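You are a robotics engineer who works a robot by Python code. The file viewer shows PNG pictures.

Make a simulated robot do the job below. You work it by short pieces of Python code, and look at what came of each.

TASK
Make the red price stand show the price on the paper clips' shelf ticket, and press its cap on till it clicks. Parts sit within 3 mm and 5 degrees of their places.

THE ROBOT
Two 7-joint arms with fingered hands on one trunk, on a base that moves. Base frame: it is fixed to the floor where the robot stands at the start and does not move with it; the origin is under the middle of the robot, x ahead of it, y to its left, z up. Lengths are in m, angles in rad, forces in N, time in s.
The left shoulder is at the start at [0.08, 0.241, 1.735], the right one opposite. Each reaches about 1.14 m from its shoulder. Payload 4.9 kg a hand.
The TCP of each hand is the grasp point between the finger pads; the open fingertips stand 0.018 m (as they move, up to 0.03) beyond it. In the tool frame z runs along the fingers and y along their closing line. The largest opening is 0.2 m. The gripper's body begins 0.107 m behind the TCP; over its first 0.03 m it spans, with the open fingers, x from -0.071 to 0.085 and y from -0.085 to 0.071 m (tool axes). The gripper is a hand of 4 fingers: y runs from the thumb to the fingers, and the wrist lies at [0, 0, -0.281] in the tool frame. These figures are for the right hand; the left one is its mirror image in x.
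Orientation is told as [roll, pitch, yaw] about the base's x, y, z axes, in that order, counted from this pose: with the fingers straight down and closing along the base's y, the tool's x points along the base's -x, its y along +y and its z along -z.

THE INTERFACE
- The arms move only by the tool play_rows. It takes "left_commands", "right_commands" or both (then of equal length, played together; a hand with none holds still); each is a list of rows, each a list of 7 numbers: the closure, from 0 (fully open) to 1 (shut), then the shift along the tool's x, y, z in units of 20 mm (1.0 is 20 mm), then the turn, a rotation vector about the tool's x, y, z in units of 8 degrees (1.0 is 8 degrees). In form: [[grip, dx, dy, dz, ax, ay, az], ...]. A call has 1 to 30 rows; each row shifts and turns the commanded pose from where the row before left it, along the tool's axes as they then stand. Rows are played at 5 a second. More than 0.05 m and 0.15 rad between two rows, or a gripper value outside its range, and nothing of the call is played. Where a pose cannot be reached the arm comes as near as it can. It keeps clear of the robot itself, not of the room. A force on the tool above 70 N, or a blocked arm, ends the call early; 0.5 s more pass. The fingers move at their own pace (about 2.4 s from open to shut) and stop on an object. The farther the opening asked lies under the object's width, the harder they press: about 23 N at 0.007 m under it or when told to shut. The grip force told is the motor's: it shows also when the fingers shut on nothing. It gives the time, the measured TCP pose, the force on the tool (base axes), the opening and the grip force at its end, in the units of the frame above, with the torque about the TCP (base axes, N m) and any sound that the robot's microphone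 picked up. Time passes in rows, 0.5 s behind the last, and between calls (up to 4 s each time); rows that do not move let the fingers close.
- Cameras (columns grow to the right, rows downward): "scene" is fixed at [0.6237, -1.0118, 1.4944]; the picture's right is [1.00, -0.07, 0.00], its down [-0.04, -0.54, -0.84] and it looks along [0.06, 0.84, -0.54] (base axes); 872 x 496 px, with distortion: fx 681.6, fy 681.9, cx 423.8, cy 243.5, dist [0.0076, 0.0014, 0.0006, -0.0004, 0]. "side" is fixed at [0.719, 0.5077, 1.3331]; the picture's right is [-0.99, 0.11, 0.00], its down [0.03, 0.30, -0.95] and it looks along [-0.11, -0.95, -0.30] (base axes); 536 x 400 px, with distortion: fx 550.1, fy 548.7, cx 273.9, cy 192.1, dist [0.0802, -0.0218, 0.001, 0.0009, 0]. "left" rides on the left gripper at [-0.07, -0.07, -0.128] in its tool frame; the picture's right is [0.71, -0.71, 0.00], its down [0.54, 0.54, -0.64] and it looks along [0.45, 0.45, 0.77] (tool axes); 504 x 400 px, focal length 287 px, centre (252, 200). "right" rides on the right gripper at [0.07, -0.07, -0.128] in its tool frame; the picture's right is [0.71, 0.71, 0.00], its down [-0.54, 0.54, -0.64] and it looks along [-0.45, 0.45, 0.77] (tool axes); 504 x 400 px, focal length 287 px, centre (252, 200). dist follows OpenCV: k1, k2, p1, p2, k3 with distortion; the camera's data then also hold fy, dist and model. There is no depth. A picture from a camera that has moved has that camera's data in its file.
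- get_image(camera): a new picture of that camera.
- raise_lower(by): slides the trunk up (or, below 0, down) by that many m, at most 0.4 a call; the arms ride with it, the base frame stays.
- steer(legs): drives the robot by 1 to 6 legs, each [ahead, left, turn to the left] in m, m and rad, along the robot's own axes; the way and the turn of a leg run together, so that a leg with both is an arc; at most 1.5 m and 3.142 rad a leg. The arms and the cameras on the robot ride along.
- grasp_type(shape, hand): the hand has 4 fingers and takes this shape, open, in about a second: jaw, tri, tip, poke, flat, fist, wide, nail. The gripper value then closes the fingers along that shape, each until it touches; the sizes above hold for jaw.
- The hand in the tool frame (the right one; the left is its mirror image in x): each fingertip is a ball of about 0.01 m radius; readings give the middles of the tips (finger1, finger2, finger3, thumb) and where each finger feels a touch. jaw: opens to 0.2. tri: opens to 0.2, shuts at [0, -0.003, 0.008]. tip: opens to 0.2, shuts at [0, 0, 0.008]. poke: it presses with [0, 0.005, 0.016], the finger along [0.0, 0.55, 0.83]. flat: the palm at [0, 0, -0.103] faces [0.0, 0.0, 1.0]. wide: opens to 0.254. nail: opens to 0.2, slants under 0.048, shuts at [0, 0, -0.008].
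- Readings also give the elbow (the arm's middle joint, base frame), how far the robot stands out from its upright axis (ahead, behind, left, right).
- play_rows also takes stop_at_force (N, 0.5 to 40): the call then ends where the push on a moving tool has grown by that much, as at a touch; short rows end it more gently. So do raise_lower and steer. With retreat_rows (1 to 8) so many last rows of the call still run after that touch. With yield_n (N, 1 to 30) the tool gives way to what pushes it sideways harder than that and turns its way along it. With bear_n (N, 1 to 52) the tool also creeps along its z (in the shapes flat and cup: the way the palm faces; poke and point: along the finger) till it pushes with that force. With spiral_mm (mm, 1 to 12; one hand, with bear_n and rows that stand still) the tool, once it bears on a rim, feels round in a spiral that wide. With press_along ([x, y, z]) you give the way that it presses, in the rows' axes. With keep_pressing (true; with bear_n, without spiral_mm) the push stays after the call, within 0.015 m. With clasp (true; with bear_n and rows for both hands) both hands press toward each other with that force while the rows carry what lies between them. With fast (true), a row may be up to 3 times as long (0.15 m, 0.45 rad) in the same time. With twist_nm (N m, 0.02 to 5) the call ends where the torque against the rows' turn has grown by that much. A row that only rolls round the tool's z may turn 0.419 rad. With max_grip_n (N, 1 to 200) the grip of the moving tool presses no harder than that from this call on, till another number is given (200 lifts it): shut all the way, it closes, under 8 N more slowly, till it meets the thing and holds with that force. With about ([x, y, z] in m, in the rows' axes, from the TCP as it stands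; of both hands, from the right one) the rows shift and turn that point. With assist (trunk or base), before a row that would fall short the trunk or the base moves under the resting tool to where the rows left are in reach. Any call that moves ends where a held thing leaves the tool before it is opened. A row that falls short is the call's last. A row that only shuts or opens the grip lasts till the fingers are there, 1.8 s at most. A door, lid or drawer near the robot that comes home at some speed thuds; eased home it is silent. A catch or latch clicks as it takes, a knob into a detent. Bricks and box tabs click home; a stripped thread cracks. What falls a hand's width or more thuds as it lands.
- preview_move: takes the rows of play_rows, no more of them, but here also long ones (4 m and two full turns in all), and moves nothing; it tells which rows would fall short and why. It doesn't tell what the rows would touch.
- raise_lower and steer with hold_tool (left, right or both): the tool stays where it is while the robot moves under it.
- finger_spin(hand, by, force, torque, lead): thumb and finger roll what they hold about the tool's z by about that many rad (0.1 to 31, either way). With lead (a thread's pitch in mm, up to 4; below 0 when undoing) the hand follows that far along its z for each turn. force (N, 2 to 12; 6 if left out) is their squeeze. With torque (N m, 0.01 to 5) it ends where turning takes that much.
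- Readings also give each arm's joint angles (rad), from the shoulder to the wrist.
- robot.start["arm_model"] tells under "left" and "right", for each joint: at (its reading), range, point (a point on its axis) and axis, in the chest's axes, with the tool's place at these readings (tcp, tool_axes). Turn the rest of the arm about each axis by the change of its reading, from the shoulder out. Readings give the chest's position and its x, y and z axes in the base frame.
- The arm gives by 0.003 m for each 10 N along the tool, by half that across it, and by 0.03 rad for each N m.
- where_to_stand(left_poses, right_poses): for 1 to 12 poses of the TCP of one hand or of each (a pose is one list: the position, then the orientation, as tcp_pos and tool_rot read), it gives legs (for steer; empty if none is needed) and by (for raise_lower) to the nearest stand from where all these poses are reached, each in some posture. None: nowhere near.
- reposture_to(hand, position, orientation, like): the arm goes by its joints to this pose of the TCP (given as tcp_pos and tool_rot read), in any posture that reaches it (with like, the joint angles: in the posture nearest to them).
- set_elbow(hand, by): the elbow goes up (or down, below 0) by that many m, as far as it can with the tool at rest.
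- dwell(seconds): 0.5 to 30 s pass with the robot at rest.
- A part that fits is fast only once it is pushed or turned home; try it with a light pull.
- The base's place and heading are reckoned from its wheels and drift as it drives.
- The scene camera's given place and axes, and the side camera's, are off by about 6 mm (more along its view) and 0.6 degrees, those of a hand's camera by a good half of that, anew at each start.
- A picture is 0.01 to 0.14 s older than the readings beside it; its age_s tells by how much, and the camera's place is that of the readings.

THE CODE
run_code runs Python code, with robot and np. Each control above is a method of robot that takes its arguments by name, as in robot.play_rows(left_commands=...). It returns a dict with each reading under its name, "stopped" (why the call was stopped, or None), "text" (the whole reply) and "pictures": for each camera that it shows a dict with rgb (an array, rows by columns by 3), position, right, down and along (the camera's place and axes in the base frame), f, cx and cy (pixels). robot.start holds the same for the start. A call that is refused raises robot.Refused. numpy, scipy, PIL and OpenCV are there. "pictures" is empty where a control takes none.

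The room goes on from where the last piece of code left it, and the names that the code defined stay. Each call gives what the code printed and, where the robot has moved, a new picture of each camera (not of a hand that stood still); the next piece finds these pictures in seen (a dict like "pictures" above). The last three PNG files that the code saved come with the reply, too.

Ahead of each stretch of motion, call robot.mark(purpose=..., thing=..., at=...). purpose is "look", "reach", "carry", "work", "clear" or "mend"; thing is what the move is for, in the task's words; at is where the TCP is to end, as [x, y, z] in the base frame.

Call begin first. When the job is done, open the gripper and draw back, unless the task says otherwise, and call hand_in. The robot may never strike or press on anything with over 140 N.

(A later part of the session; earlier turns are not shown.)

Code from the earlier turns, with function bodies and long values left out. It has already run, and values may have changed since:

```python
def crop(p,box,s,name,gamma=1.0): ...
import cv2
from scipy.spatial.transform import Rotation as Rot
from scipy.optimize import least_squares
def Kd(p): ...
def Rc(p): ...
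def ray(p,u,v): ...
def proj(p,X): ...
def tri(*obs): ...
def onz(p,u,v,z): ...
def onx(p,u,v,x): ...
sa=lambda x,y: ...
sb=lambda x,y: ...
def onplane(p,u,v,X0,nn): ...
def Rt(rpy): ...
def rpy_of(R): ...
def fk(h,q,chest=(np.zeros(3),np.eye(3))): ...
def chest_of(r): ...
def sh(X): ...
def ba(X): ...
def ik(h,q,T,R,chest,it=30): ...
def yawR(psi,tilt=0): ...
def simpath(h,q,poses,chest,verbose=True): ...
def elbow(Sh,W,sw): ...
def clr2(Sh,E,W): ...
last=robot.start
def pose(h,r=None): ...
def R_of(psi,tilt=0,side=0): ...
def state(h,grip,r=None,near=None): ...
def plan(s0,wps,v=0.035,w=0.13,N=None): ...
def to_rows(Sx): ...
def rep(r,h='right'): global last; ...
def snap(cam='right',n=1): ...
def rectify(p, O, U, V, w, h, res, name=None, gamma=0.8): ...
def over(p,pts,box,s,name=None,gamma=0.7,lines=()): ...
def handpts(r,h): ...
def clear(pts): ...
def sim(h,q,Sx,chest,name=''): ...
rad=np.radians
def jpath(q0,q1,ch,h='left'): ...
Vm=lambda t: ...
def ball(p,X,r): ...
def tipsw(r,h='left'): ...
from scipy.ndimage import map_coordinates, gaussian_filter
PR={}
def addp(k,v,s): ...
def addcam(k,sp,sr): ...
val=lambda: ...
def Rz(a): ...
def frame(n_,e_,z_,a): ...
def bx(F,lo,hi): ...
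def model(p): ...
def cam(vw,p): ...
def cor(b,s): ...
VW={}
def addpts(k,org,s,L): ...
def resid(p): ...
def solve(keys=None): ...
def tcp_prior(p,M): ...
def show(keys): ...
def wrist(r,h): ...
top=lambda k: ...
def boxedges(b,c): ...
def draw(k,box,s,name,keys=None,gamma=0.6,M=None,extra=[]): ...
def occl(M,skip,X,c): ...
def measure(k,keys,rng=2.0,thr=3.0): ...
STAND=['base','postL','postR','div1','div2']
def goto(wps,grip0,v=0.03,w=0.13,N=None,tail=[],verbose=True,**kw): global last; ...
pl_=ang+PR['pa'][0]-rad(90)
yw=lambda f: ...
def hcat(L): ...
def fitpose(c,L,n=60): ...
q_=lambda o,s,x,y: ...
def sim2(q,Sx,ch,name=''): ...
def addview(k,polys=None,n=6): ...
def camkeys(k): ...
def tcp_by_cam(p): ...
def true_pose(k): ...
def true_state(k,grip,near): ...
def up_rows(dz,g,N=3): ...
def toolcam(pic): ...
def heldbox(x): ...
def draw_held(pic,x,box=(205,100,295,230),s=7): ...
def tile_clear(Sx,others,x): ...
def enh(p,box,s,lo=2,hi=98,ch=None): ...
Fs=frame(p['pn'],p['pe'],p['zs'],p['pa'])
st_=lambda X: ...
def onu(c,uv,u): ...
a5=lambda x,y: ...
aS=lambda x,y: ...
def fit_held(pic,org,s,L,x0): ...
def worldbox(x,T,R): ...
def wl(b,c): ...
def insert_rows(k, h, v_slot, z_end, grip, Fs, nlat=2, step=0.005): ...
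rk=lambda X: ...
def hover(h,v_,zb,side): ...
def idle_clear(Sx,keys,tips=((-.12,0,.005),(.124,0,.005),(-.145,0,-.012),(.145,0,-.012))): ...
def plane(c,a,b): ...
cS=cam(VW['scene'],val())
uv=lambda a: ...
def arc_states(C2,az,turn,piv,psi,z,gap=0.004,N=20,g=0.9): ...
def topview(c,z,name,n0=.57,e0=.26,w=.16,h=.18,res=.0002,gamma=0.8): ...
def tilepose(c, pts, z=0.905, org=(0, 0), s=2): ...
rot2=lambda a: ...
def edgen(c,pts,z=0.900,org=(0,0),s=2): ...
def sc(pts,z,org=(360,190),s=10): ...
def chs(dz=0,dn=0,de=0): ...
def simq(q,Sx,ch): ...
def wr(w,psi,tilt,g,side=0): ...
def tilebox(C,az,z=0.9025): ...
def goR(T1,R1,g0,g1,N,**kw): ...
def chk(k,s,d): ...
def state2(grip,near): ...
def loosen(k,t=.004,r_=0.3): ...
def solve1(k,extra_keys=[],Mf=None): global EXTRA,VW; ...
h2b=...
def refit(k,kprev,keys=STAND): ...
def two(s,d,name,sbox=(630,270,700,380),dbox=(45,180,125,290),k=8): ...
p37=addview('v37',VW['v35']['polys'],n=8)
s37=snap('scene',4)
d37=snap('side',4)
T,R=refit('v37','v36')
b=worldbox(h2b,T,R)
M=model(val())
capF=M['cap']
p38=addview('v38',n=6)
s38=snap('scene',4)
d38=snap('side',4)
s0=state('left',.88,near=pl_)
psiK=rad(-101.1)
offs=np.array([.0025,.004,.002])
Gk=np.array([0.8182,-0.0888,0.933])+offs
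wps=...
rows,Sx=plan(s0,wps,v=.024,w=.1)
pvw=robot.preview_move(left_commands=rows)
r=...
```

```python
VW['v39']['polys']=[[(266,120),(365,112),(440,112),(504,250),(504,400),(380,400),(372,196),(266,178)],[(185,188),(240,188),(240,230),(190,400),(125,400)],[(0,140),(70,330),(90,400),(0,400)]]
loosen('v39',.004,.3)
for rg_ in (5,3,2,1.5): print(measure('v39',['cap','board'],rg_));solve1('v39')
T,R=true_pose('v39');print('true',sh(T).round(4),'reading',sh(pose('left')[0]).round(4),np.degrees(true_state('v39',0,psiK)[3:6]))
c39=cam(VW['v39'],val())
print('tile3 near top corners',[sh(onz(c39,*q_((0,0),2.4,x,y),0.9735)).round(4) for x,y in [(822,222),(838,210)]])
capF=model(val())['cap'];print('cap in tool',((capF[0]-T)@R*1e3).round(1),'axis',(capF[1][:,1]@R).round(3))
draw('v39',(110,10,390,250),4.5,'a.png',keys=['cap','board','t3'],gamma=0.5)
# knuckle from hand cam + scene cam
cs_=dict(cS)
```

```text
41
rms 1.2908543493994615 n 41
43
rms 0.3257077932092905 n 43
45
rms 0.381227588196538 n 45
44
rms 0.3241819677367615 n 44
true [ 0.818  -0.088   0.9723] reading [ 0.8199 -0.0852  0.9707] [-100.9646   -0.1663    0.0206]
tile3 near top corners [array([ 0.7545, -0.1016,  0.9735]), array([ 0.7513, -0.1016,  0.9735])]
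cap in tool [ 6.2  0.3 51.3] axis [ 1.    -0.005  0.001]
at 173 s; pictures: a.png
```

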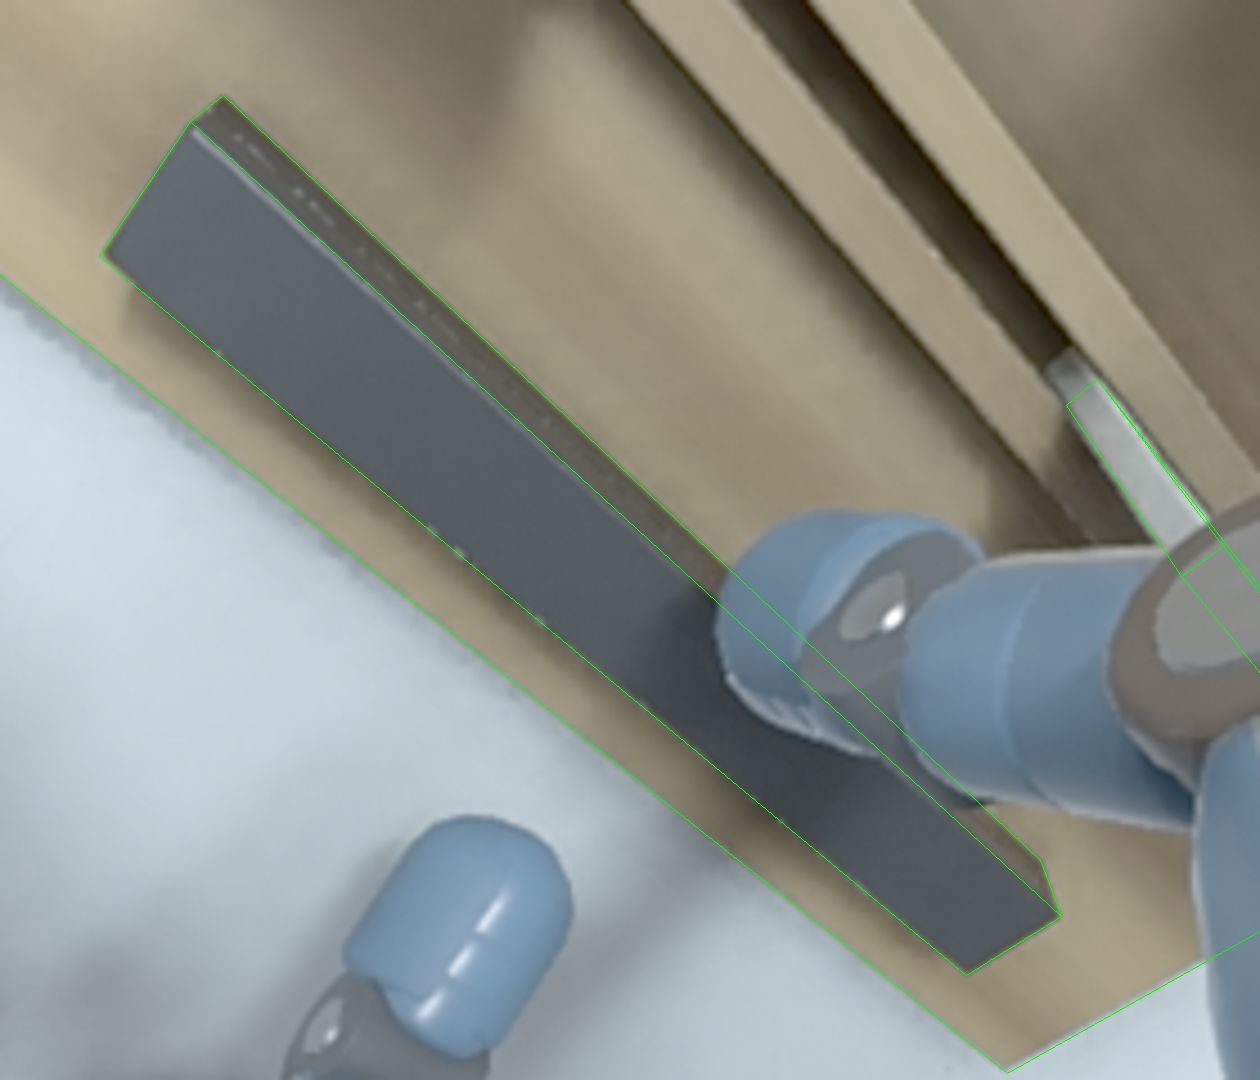

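```python
rows=[[.82,0,0.015,.25,0,0,0]]+[[.82,0,0,.25,0,0,0]]*6+[[.82,0,0,.075,0,0,0]]*5+[[.82,0,0,-0.075,0,0,0]]
r=robot.play_rows(left_commands=rows,stop_at_force=1.0,retreat_rows=1);rep(r,'left');print(r['left_fingertips'])
p40=addview('v40',VW['v39']['polys'],n=6)
T,R=refit('v40','v39',['cap','board'])
print('cap in tool',((capF[0]-T)@R*1e3).round(1),'axis',(capF[1][:,1]@R).round(3))
draw('v40',(80,10,420,300),3.5,'a.png',keys=['cap','board','t3'],gamma=0.5)
s40=snap('scene',4);d40=snap('side',4)
two(s40,d40,'b.png',sbox=(420,230,560,400),dbox=(120,220,240,360),k=6)
```

```text
t 175.9 stopped stopped in row 13 (left hand): the force on the tool changed by as much as was asked; the commanded pose now lies on the row's line, as far along as the tool got | nez [ 0.8205 -0.0867  0.9291] yaw/tilt/side [-101.    -0.1   -0.1] F [-0.2, -0.4, 1.1] M [0.03, 0.0, 0.03] w 0.0351 gf 0.1
   q [0.827, 1.913, -1.367, 1.909, 1.958, -1.637, 1.251] elb [0.628 0.284 1.167] sh [0.299 0.024 1.01 ] clr [0.178 0.543 0.156 0.368]
    left_touch : [None, [-0.0002, 0.0251, 0.0188], None, [0.0023, -0.0293, 0.0186]]
    left joints allow a turn about the tool's z of : [4.363, -1.396]
    stopped in row 13 (left hand) : the force on the tool changed by as much as was asked; the commanded pose now lies on the row's line, as far along as the tool got
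[[-0.1452, -0.0002, -0.0132], [-0.0007, 0.0278, 0.0074], [0.1455, 0.0003, -0.0129], [-0.0002, -0.0275, 0.0082]]
rms 0.2747725591883099 n 37
rms 0.2500527405205002 n 47
rms 0.24955351299869097 n 47
true [ 0.8183 -0.0881  0.9296] reading [ 0.8205 -0.0867  0.9291]
cap in tool [ 6.4 -0.1  8.6] axis [ 1.    -0.007 -0.001]
at 176 s; pictures: scene, left, side, a.png, b.png
```

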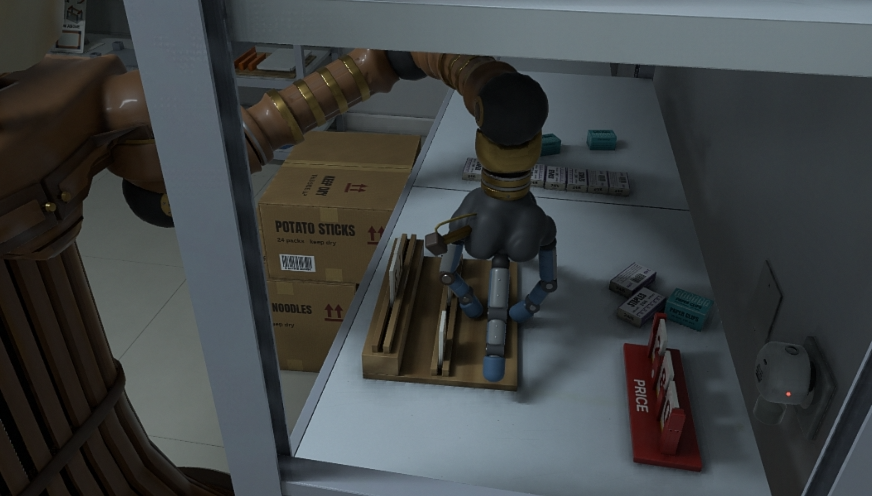

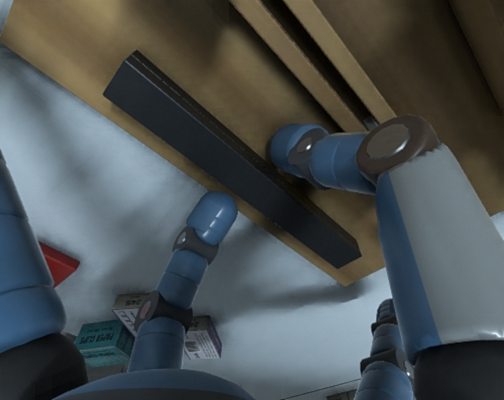

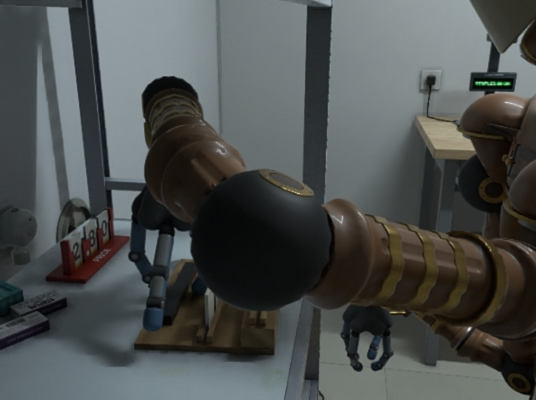

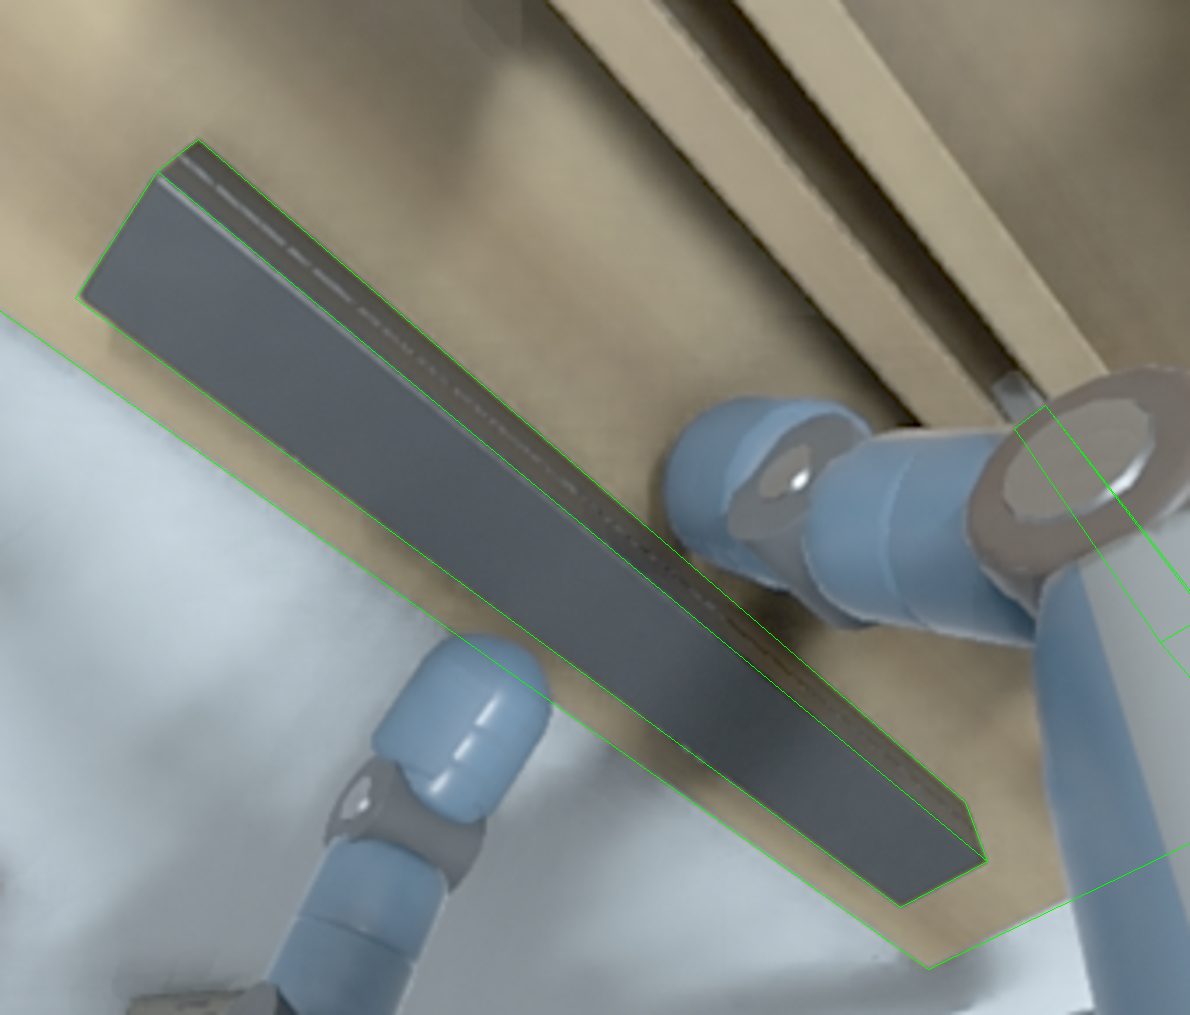

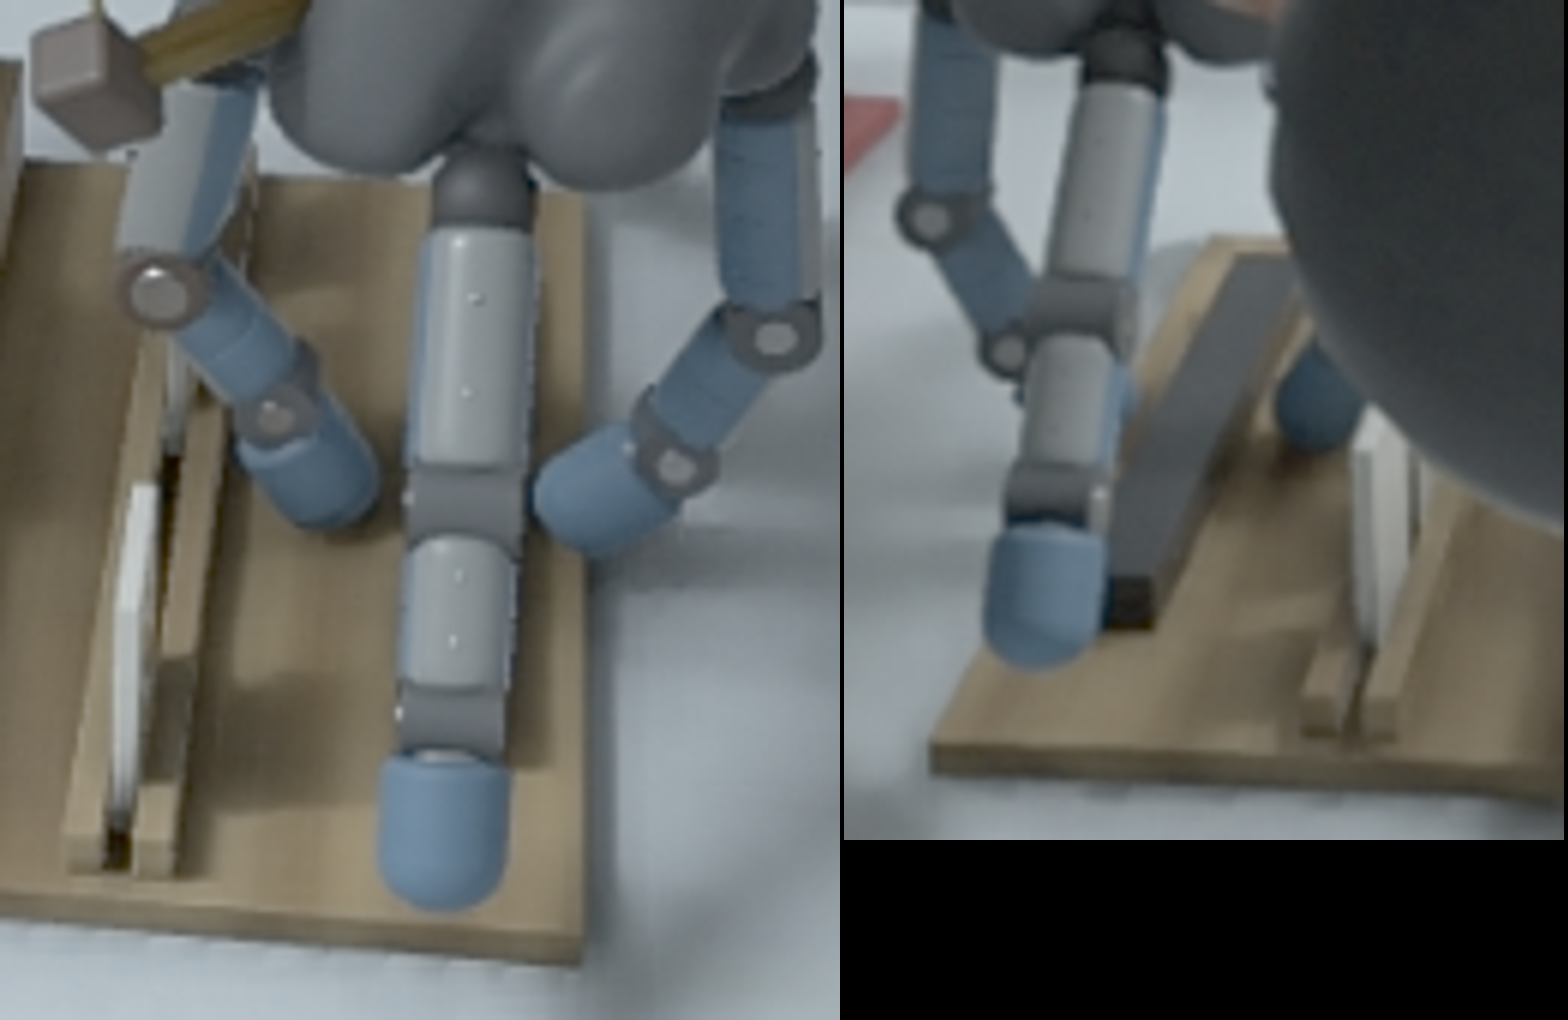

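```python
gk=0.917
rows=[[.82,0,0,-0.065,0,0,0],[.82,0,0,0,0,0,0],[gk,0,0,0,0,0,0],[gk,0,0,0,0,0,0],[gk,0,0,0,0,0,0]]
r=robot.play_rows(left_commands=rows,max_grip_n=9);rep(r,'left');print(r['left_fingertips'])
p41=addview('v41',VW['v39']['polys'],n=6)
crop(p41,(80,10,420,300),3.5,'a.png',0.5)
```

```text
t 178.3 stopped None | nez [ 0.8229 -0.0854  0.9313] yaw/tilt/side [-101.    -0.1   -0.1] F [-0.2, 0.1, 0.3] M [-0.02, -0.01, -0.02] w 0.0204 gf 9.4
   q [0.826, 1.913, -1.365, 1.906, 1.96, -1.639, 1.25] elb [0.632 0.283 1.169] sh [0.299 0.024 1.01 ] clr [0.178 0.543 0.155 0.368]
    left_mean force : [-0.1, -0.12, 0.11]
    left_touch : [None, [0.0003, 0.0105, 0.0076], None, [-0.0002, -0.0103, 0.0075]]
    right_mean force : [-0.1, -0.06, 0.17]
    left joints allow a turn about the tool's z of : [4.363, -1.396]
[[-0.1286, 0.0001, 0.0011], [0.0001, 0.0179, 0.0074], [0.1278, -0.0006, 0.0006], [0.0002, -0.0173, 0.0068]]
at 178 s; pictures: scene, left, side, a.png
```

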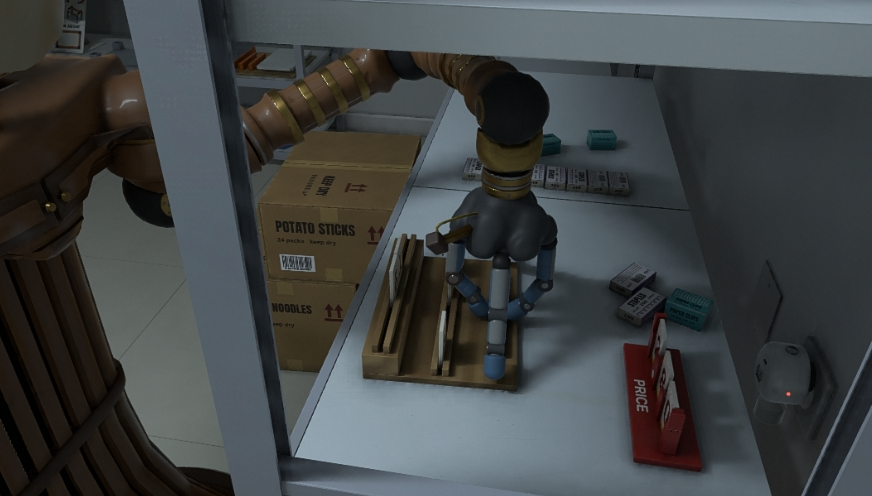

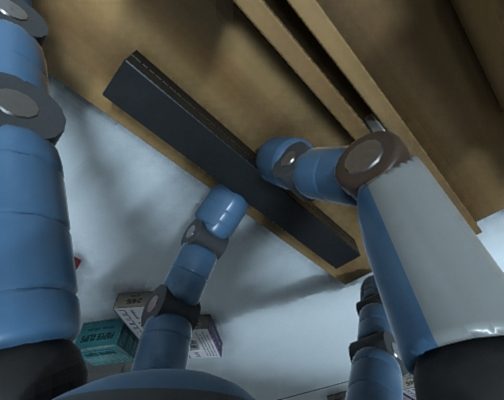

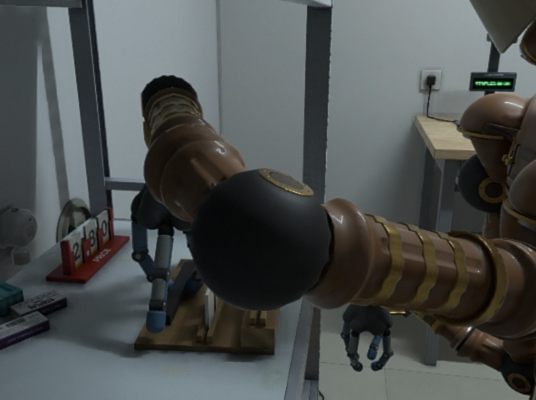

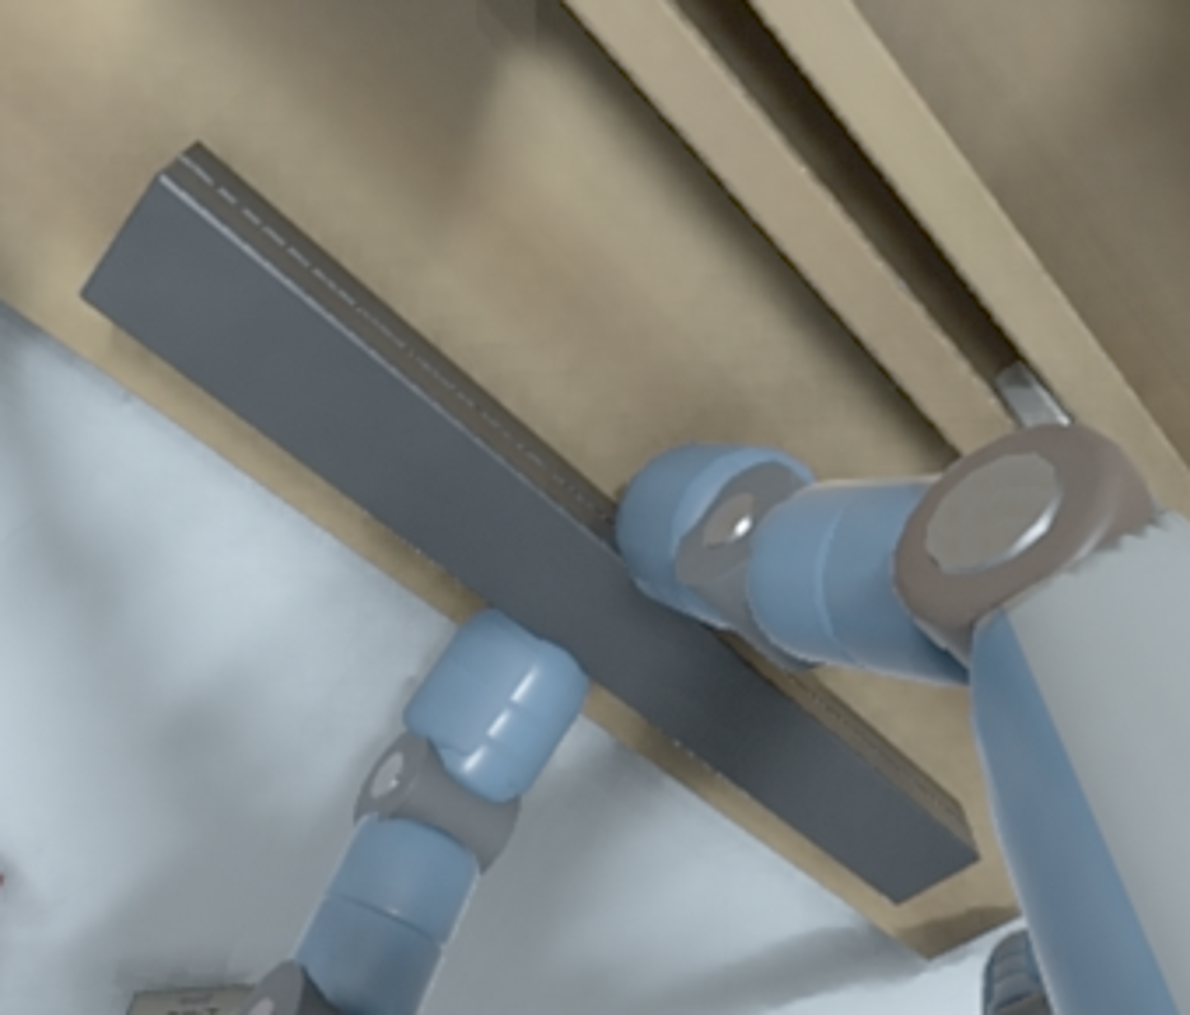

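```python
robot.mark(purpose='carry',thing="price stand's cap",at=[float(x) for x in ba([1.023,-0.21,0.98])])
r=robot.play_rows(left_commands=up_rows(0.016,gk,4));rep(r,'left');print(r['left_fingertips'])
p42=addview('v42',VW['v39']['polys'],n=6)
def capbox(x):
    R=Rot.from_rotvec(x[3:]).as_matrix();return np.array(x[:3]),R,np.array([capF[2][1],capF[2][0],capF[2][2]])
def fit_cap(pic,x0,polys,rngs=(4,2,1.5),verbose=True):
    c=toolcam(pic);im=np.asarray(pic['rgb'],float);im=255*(im/255)**0.6;H_,W_=im.shape[:2]
    mask=np.zeros((H_,W_),np.uint8)
    for pl2 in polys: cv2.fillPoly(mask,[np.array(pl2,np.int32)],1)
    x=np.array(x0,float)
    for rg_ in rngs:
        b=capbox(x);S_=[];UV=[];NR=[]
        for e1,e2,sil in boxedges(b,c):
            if not sil: continue
            uv_=proj(c,np.array([cor(b,e1),cor(b,e2)]));L=np.linalg.norm(uv_[1]-uv_[0]);ns=max(2,int(min(L/5,30)))
            tg=(uv_[1]-uv_[0])/L;nr=np.array([-tg[1],tg[0]])
            for t_ in (np.arange(ns)+.5)/ns*.8+.1:
                s_=e1+t_*(e2-e1);u_=proj(c,cor(b,s_)[None])[0]
                if mask[int(u_[1]),int(u_[0])]: continue
                d=np.arange(-rg_-.5,rg_+.51,.25);Q=u_+d[:,None,None]*nr+np.arange(-2,2.1)[None,:,None]*tg
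                pf_=np.stack([map_coordinates(im[...,j],[Q[...,1],Q[...,0]],order=1).mean(1) for j in range(3)],1)
                g=np.linalg.norm(pf_[4:]-pf_[:-4],axis=1);i=g.argmax()
                if g[i]<6 or i in(0,len(g)-1): continue
                w=np.maximum(g-0.7*g[i],0);w[np.abs(np.arange(len(g))-i)>4]=0
                S_.append(s_);UV.append(u_+nr*(w*d[2:-2]).sum()/w.sum());NR.append(nr)
        S_,UV,NR=map(np.array,(S_,UV,NR))
        def f(y):
            bb=capbox(y);X=bb[0]+(S_*bb[2])@bb[1].T
            return np.r_[((proj(c,X)-UV)*NR).sum(1)/.5,(y-x0)/[.002,.0007,.002,.02,.03,.02]]
        so=least_squares(f,x,loss='soft_l1');x=so.x
    if verbose: print('cap in tool mm',(x[:3]*1e3).round(1),'deg',np.degrees(x[3:]).round(2),'n',len(S_),'rms',np.sqrt((so.fun[:-6]**2).mean()).round(2)*.5)
    return x
CAPM=[[(250,150),(275,130),(345,130),(410,125),(504,250),(504,400),(380,400),(356,212),(300,205),(255,182)],[(212,178),(252,195),(240,235),(190,400),(125,400),(190,212)],[(0,0),(65,0),(85,400),(0,400)]]
k41=fit_cap(p41,np.array([.0064,0,.009,0,0,0]),CAPM);k42=fit_cap(p42,k41,CAPM)
def draw_cap(pic,x,box=(80,10,420,300),s=3.5):
    c=toolcam(pic);b=capbox(x);return over(c,[],box,s,None,0.5,lines=[np.array([cor(b,e1),cor(b,e2)]) for e1,e2,_ in boxedges(b,c)])
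draw_cap(p42,k42).save('a.png')
s42=snap('scene',4);d42=snap('side',4)
two(s42,d42,'b.png',sbox=(420,230,560,400),dbox=(120,220,240,360),k=6)
```

```text
t 179.5 stopped None | nez [ 0.8222 -0.086   0.9482] yaw/tilt/side [-101.    -0.1   -0.1] F [-0.1, -0.8, -0.7] M [0.0, 0.01, -0.02] w 0.0204 gf 8.0
   q [0.826, 1.927, -1.342, 1.888, 1.979, -1.662, 1.243] elb [0.628 0.28  1.174] sh [0.299 0.024 1.01 ] clr [0.171 0.543 0.139 0.368]
    left_touch : [None, [-0.0003, 0.0111, 0.0073], None, [0.0001, -0.0105, 0.0069]]
    left joints allow a turn about the tool's z of : [4.363, -1.222]
[[-0.1268, 0.0004, 0.002], [0.0001, 0.0179, 0.0074], [0.1159, -0.0001, 0.0062], [0.0002, -0.0173, 0.0068]]
cap in tool mm [ 6.2  0.7 10. ] deg [-1.59  0.5  -0.41] n 59 rms 0.195
cap in tool mm [ 6.1  0.7 10.1] deg [-1.96 -0.61 -0.41] n 59 rms 0.145
at 180 s; pictures: scene, left, side, a.png, b.png
```

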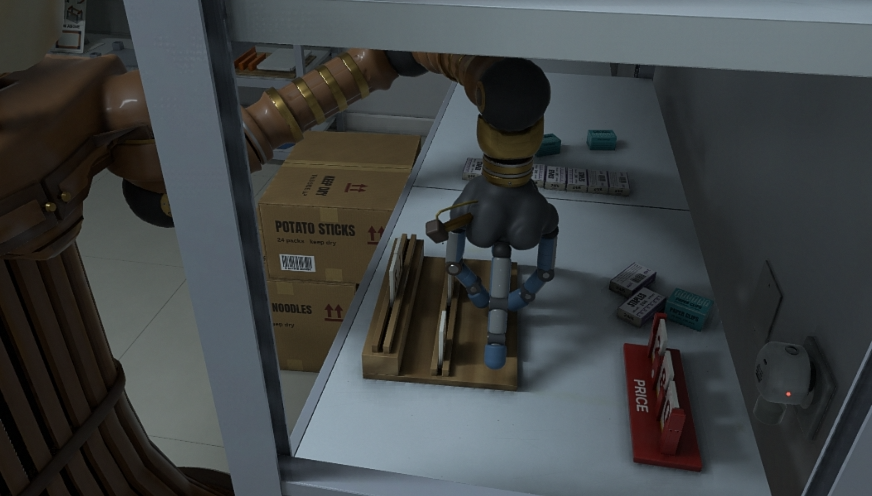

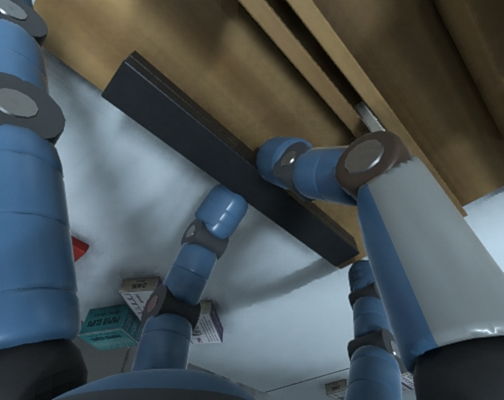

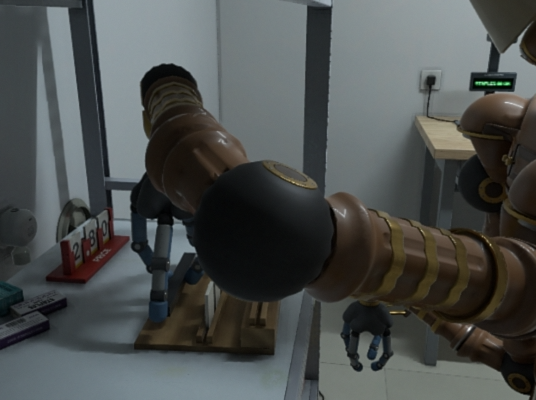

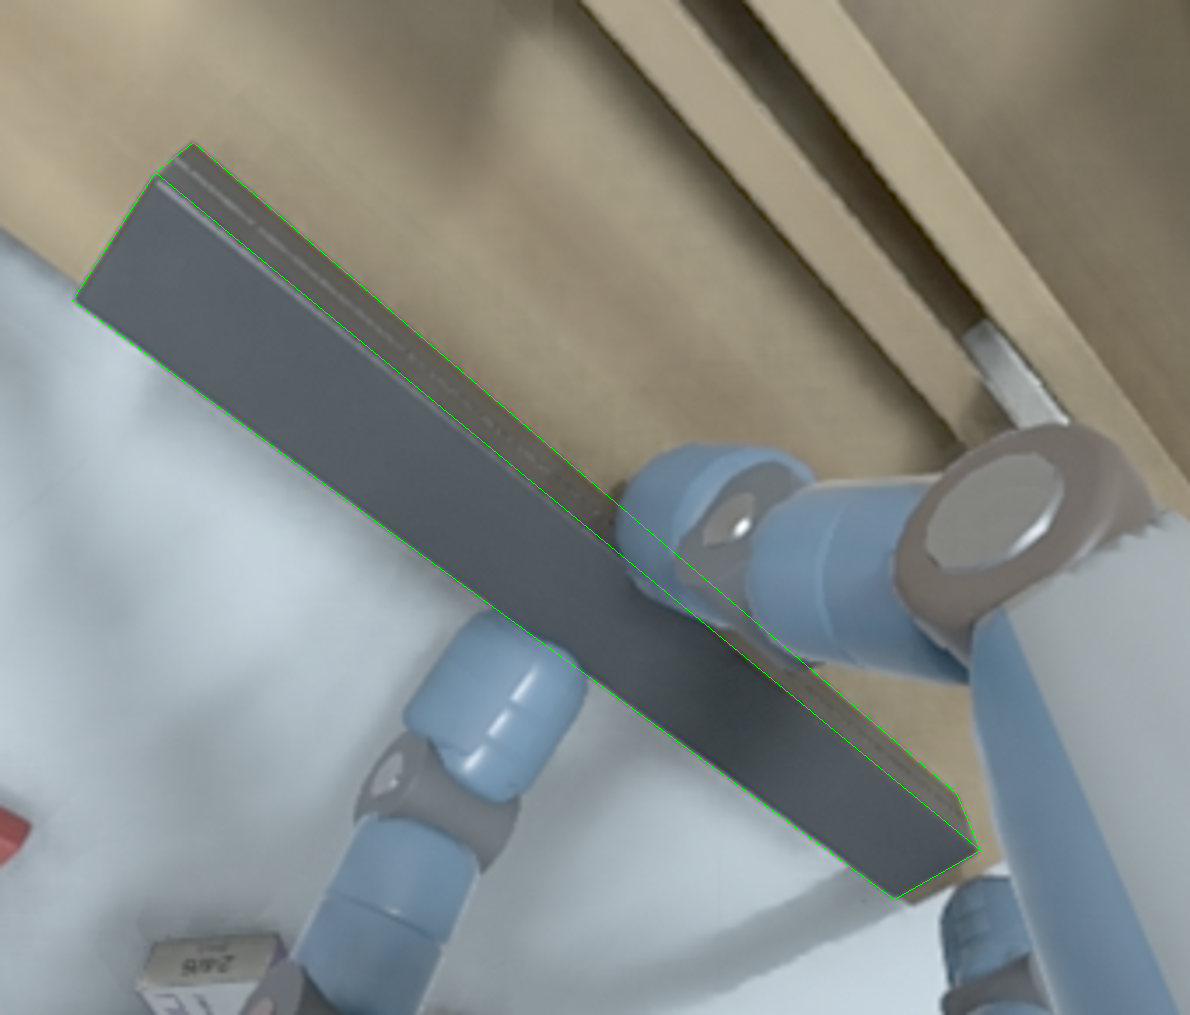

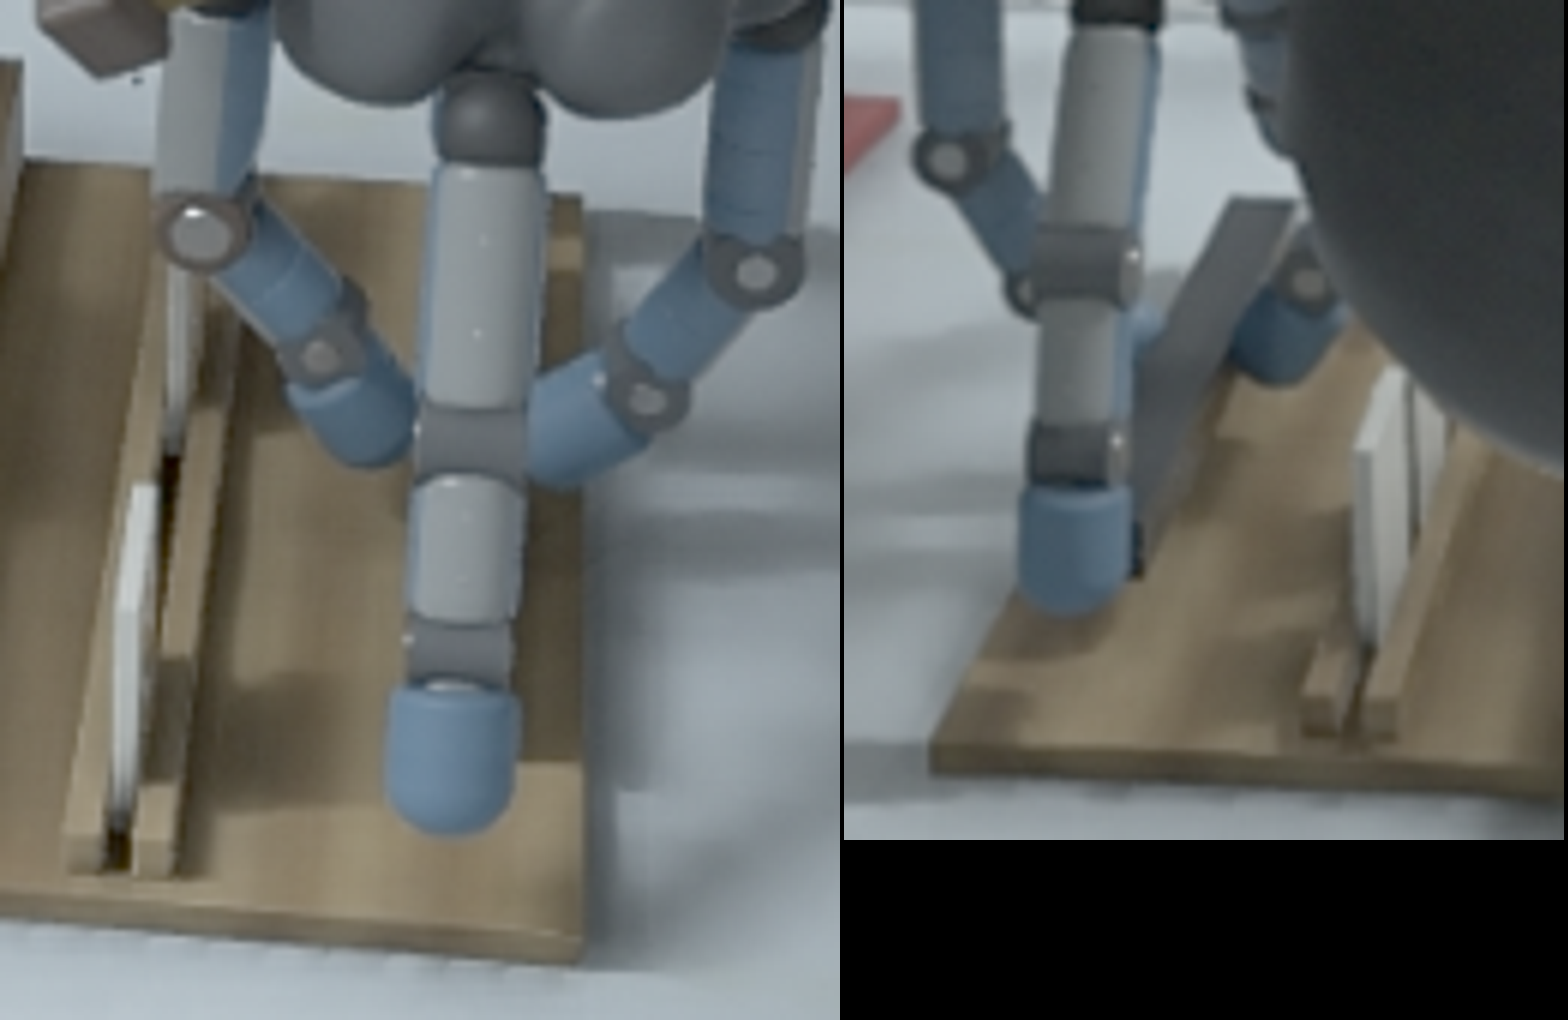

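```python
p42b=snap('left',4);k42b=fit_cap(p42b,k42,CAPM)
def cap_goal(kx,zb):
    # tool pose that puts the cap square over the stand, its lower rim at height zb (stand frame)
    b=capbox(kx);Rc_=Fs[1]@np.array([[0,1,0],[1,0,0],[0,0,-1.]]);R1=Rc_@b[1].T
    return Fs[0]+Fs[1]@[0,0,zb+b[2][2]]-R1@b[0],R1
kx=k42b.copy();kx[3]=0
T1,R1=cap_goal(kx,0.080);g=state('left',gk,{'left_tcp_pos':T1,'left_tool_rot':rpy_of(R1)},near=pl_);g[:3]+=[.003,.003,0];print(g.round(4),np.degrees(g[3:6]))
s0=state('left',gk,near=pl_)
wps=[np.r_[s0[0]+.02,s0[1]-.008,0.978,s0[3],0,0,gk],np.r_[0.95,-0.175,1.007,g[3],0,g[5],gk],g]
rows,Sx=plan(s0,wps,v=.02,w=.1);print(len(rows));print(simq(np.array(last['left_joint angles']),Sx,chest_of(last))[1:5:3])
pvw=robot.preview_move(left_commands=rows);print(pvw['text'])
if 'every row' in pvw['text'] and abs(k42b[2]-k42[2])<.0006:
    r=robot.play_rows(left_commands=rows);rep(r,'left');print(r['left_fingertips'])
    p43=addview('v43',CAPM,n=8);s43=snap('scene',4);d43=snap('side',4)
    k43=fit_cap(p43,k42b,CAPM)
    I=draw('v43',(40,0,420,300),3.3,'a.png',keys=STAND,gamma=0.5)
    two(s43,d43,'b.png',sbox=(610,270,730,480),dbox=(25,170,145,300),k=5)
```

```text
cap in tool mm [ 6.1  0.7 10.1] deg [-2.2  -0.67 -0.38] n 59 rms 0.14
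[ 1.0227 -0.2103  1.0028 -1.8334  0.0001  0.0116  0.917 ] [-105.047     0.0065    0.6671]
15
(np.float64(9.823635371094881e-06), array([0.156, 0.458, 0.08 , 0.363]))
every row is in reach
left fingertips at the last pose, as now bent (base frame): [[0.906, -0.579, 0.998], [0.956, -0.461, 0.995], [0.968, -0.344, 0.997], [0.921, -0.452, 0.995]]
t 183.0 stopped None | nez [ 1.0204 -0.2108  1.0008] yaw/tilt/side [-105.     0.     0.7] F [0.0, 0.4, -0.5] M [-0.01, 0.01, 0.0] w 0.0209 gf 9.2
   q [0.236, 1.948, -1.534, 0.956, 1.854, -1.819, 0.81] elb [0.718 0.052 1.178] sh [0.299 0.024 1.009] clr [0.188 0.466 0.083 0.386]
    left_touch : [None, [-0.0001, 0.0103, 0.0068], None, [-0.0005, -0.0103, 0.0068]]
    left joints allow a turn about the tool's z of : [3.84, -2.269]
[[-0.1268, 0.0004, 0.002], [0.0001, 0.0179, 0.0074], [0.1149, -0.0001, 0.0063], [-0.0005, -0.0161, 0.0062]]
cap in tool mm [6.  0.6 9.7] deg [-0.3  -1.97 -0.47] n 56 rms 0.345
at 183 s; pictures: scene, left, side, a.png, b.png
```

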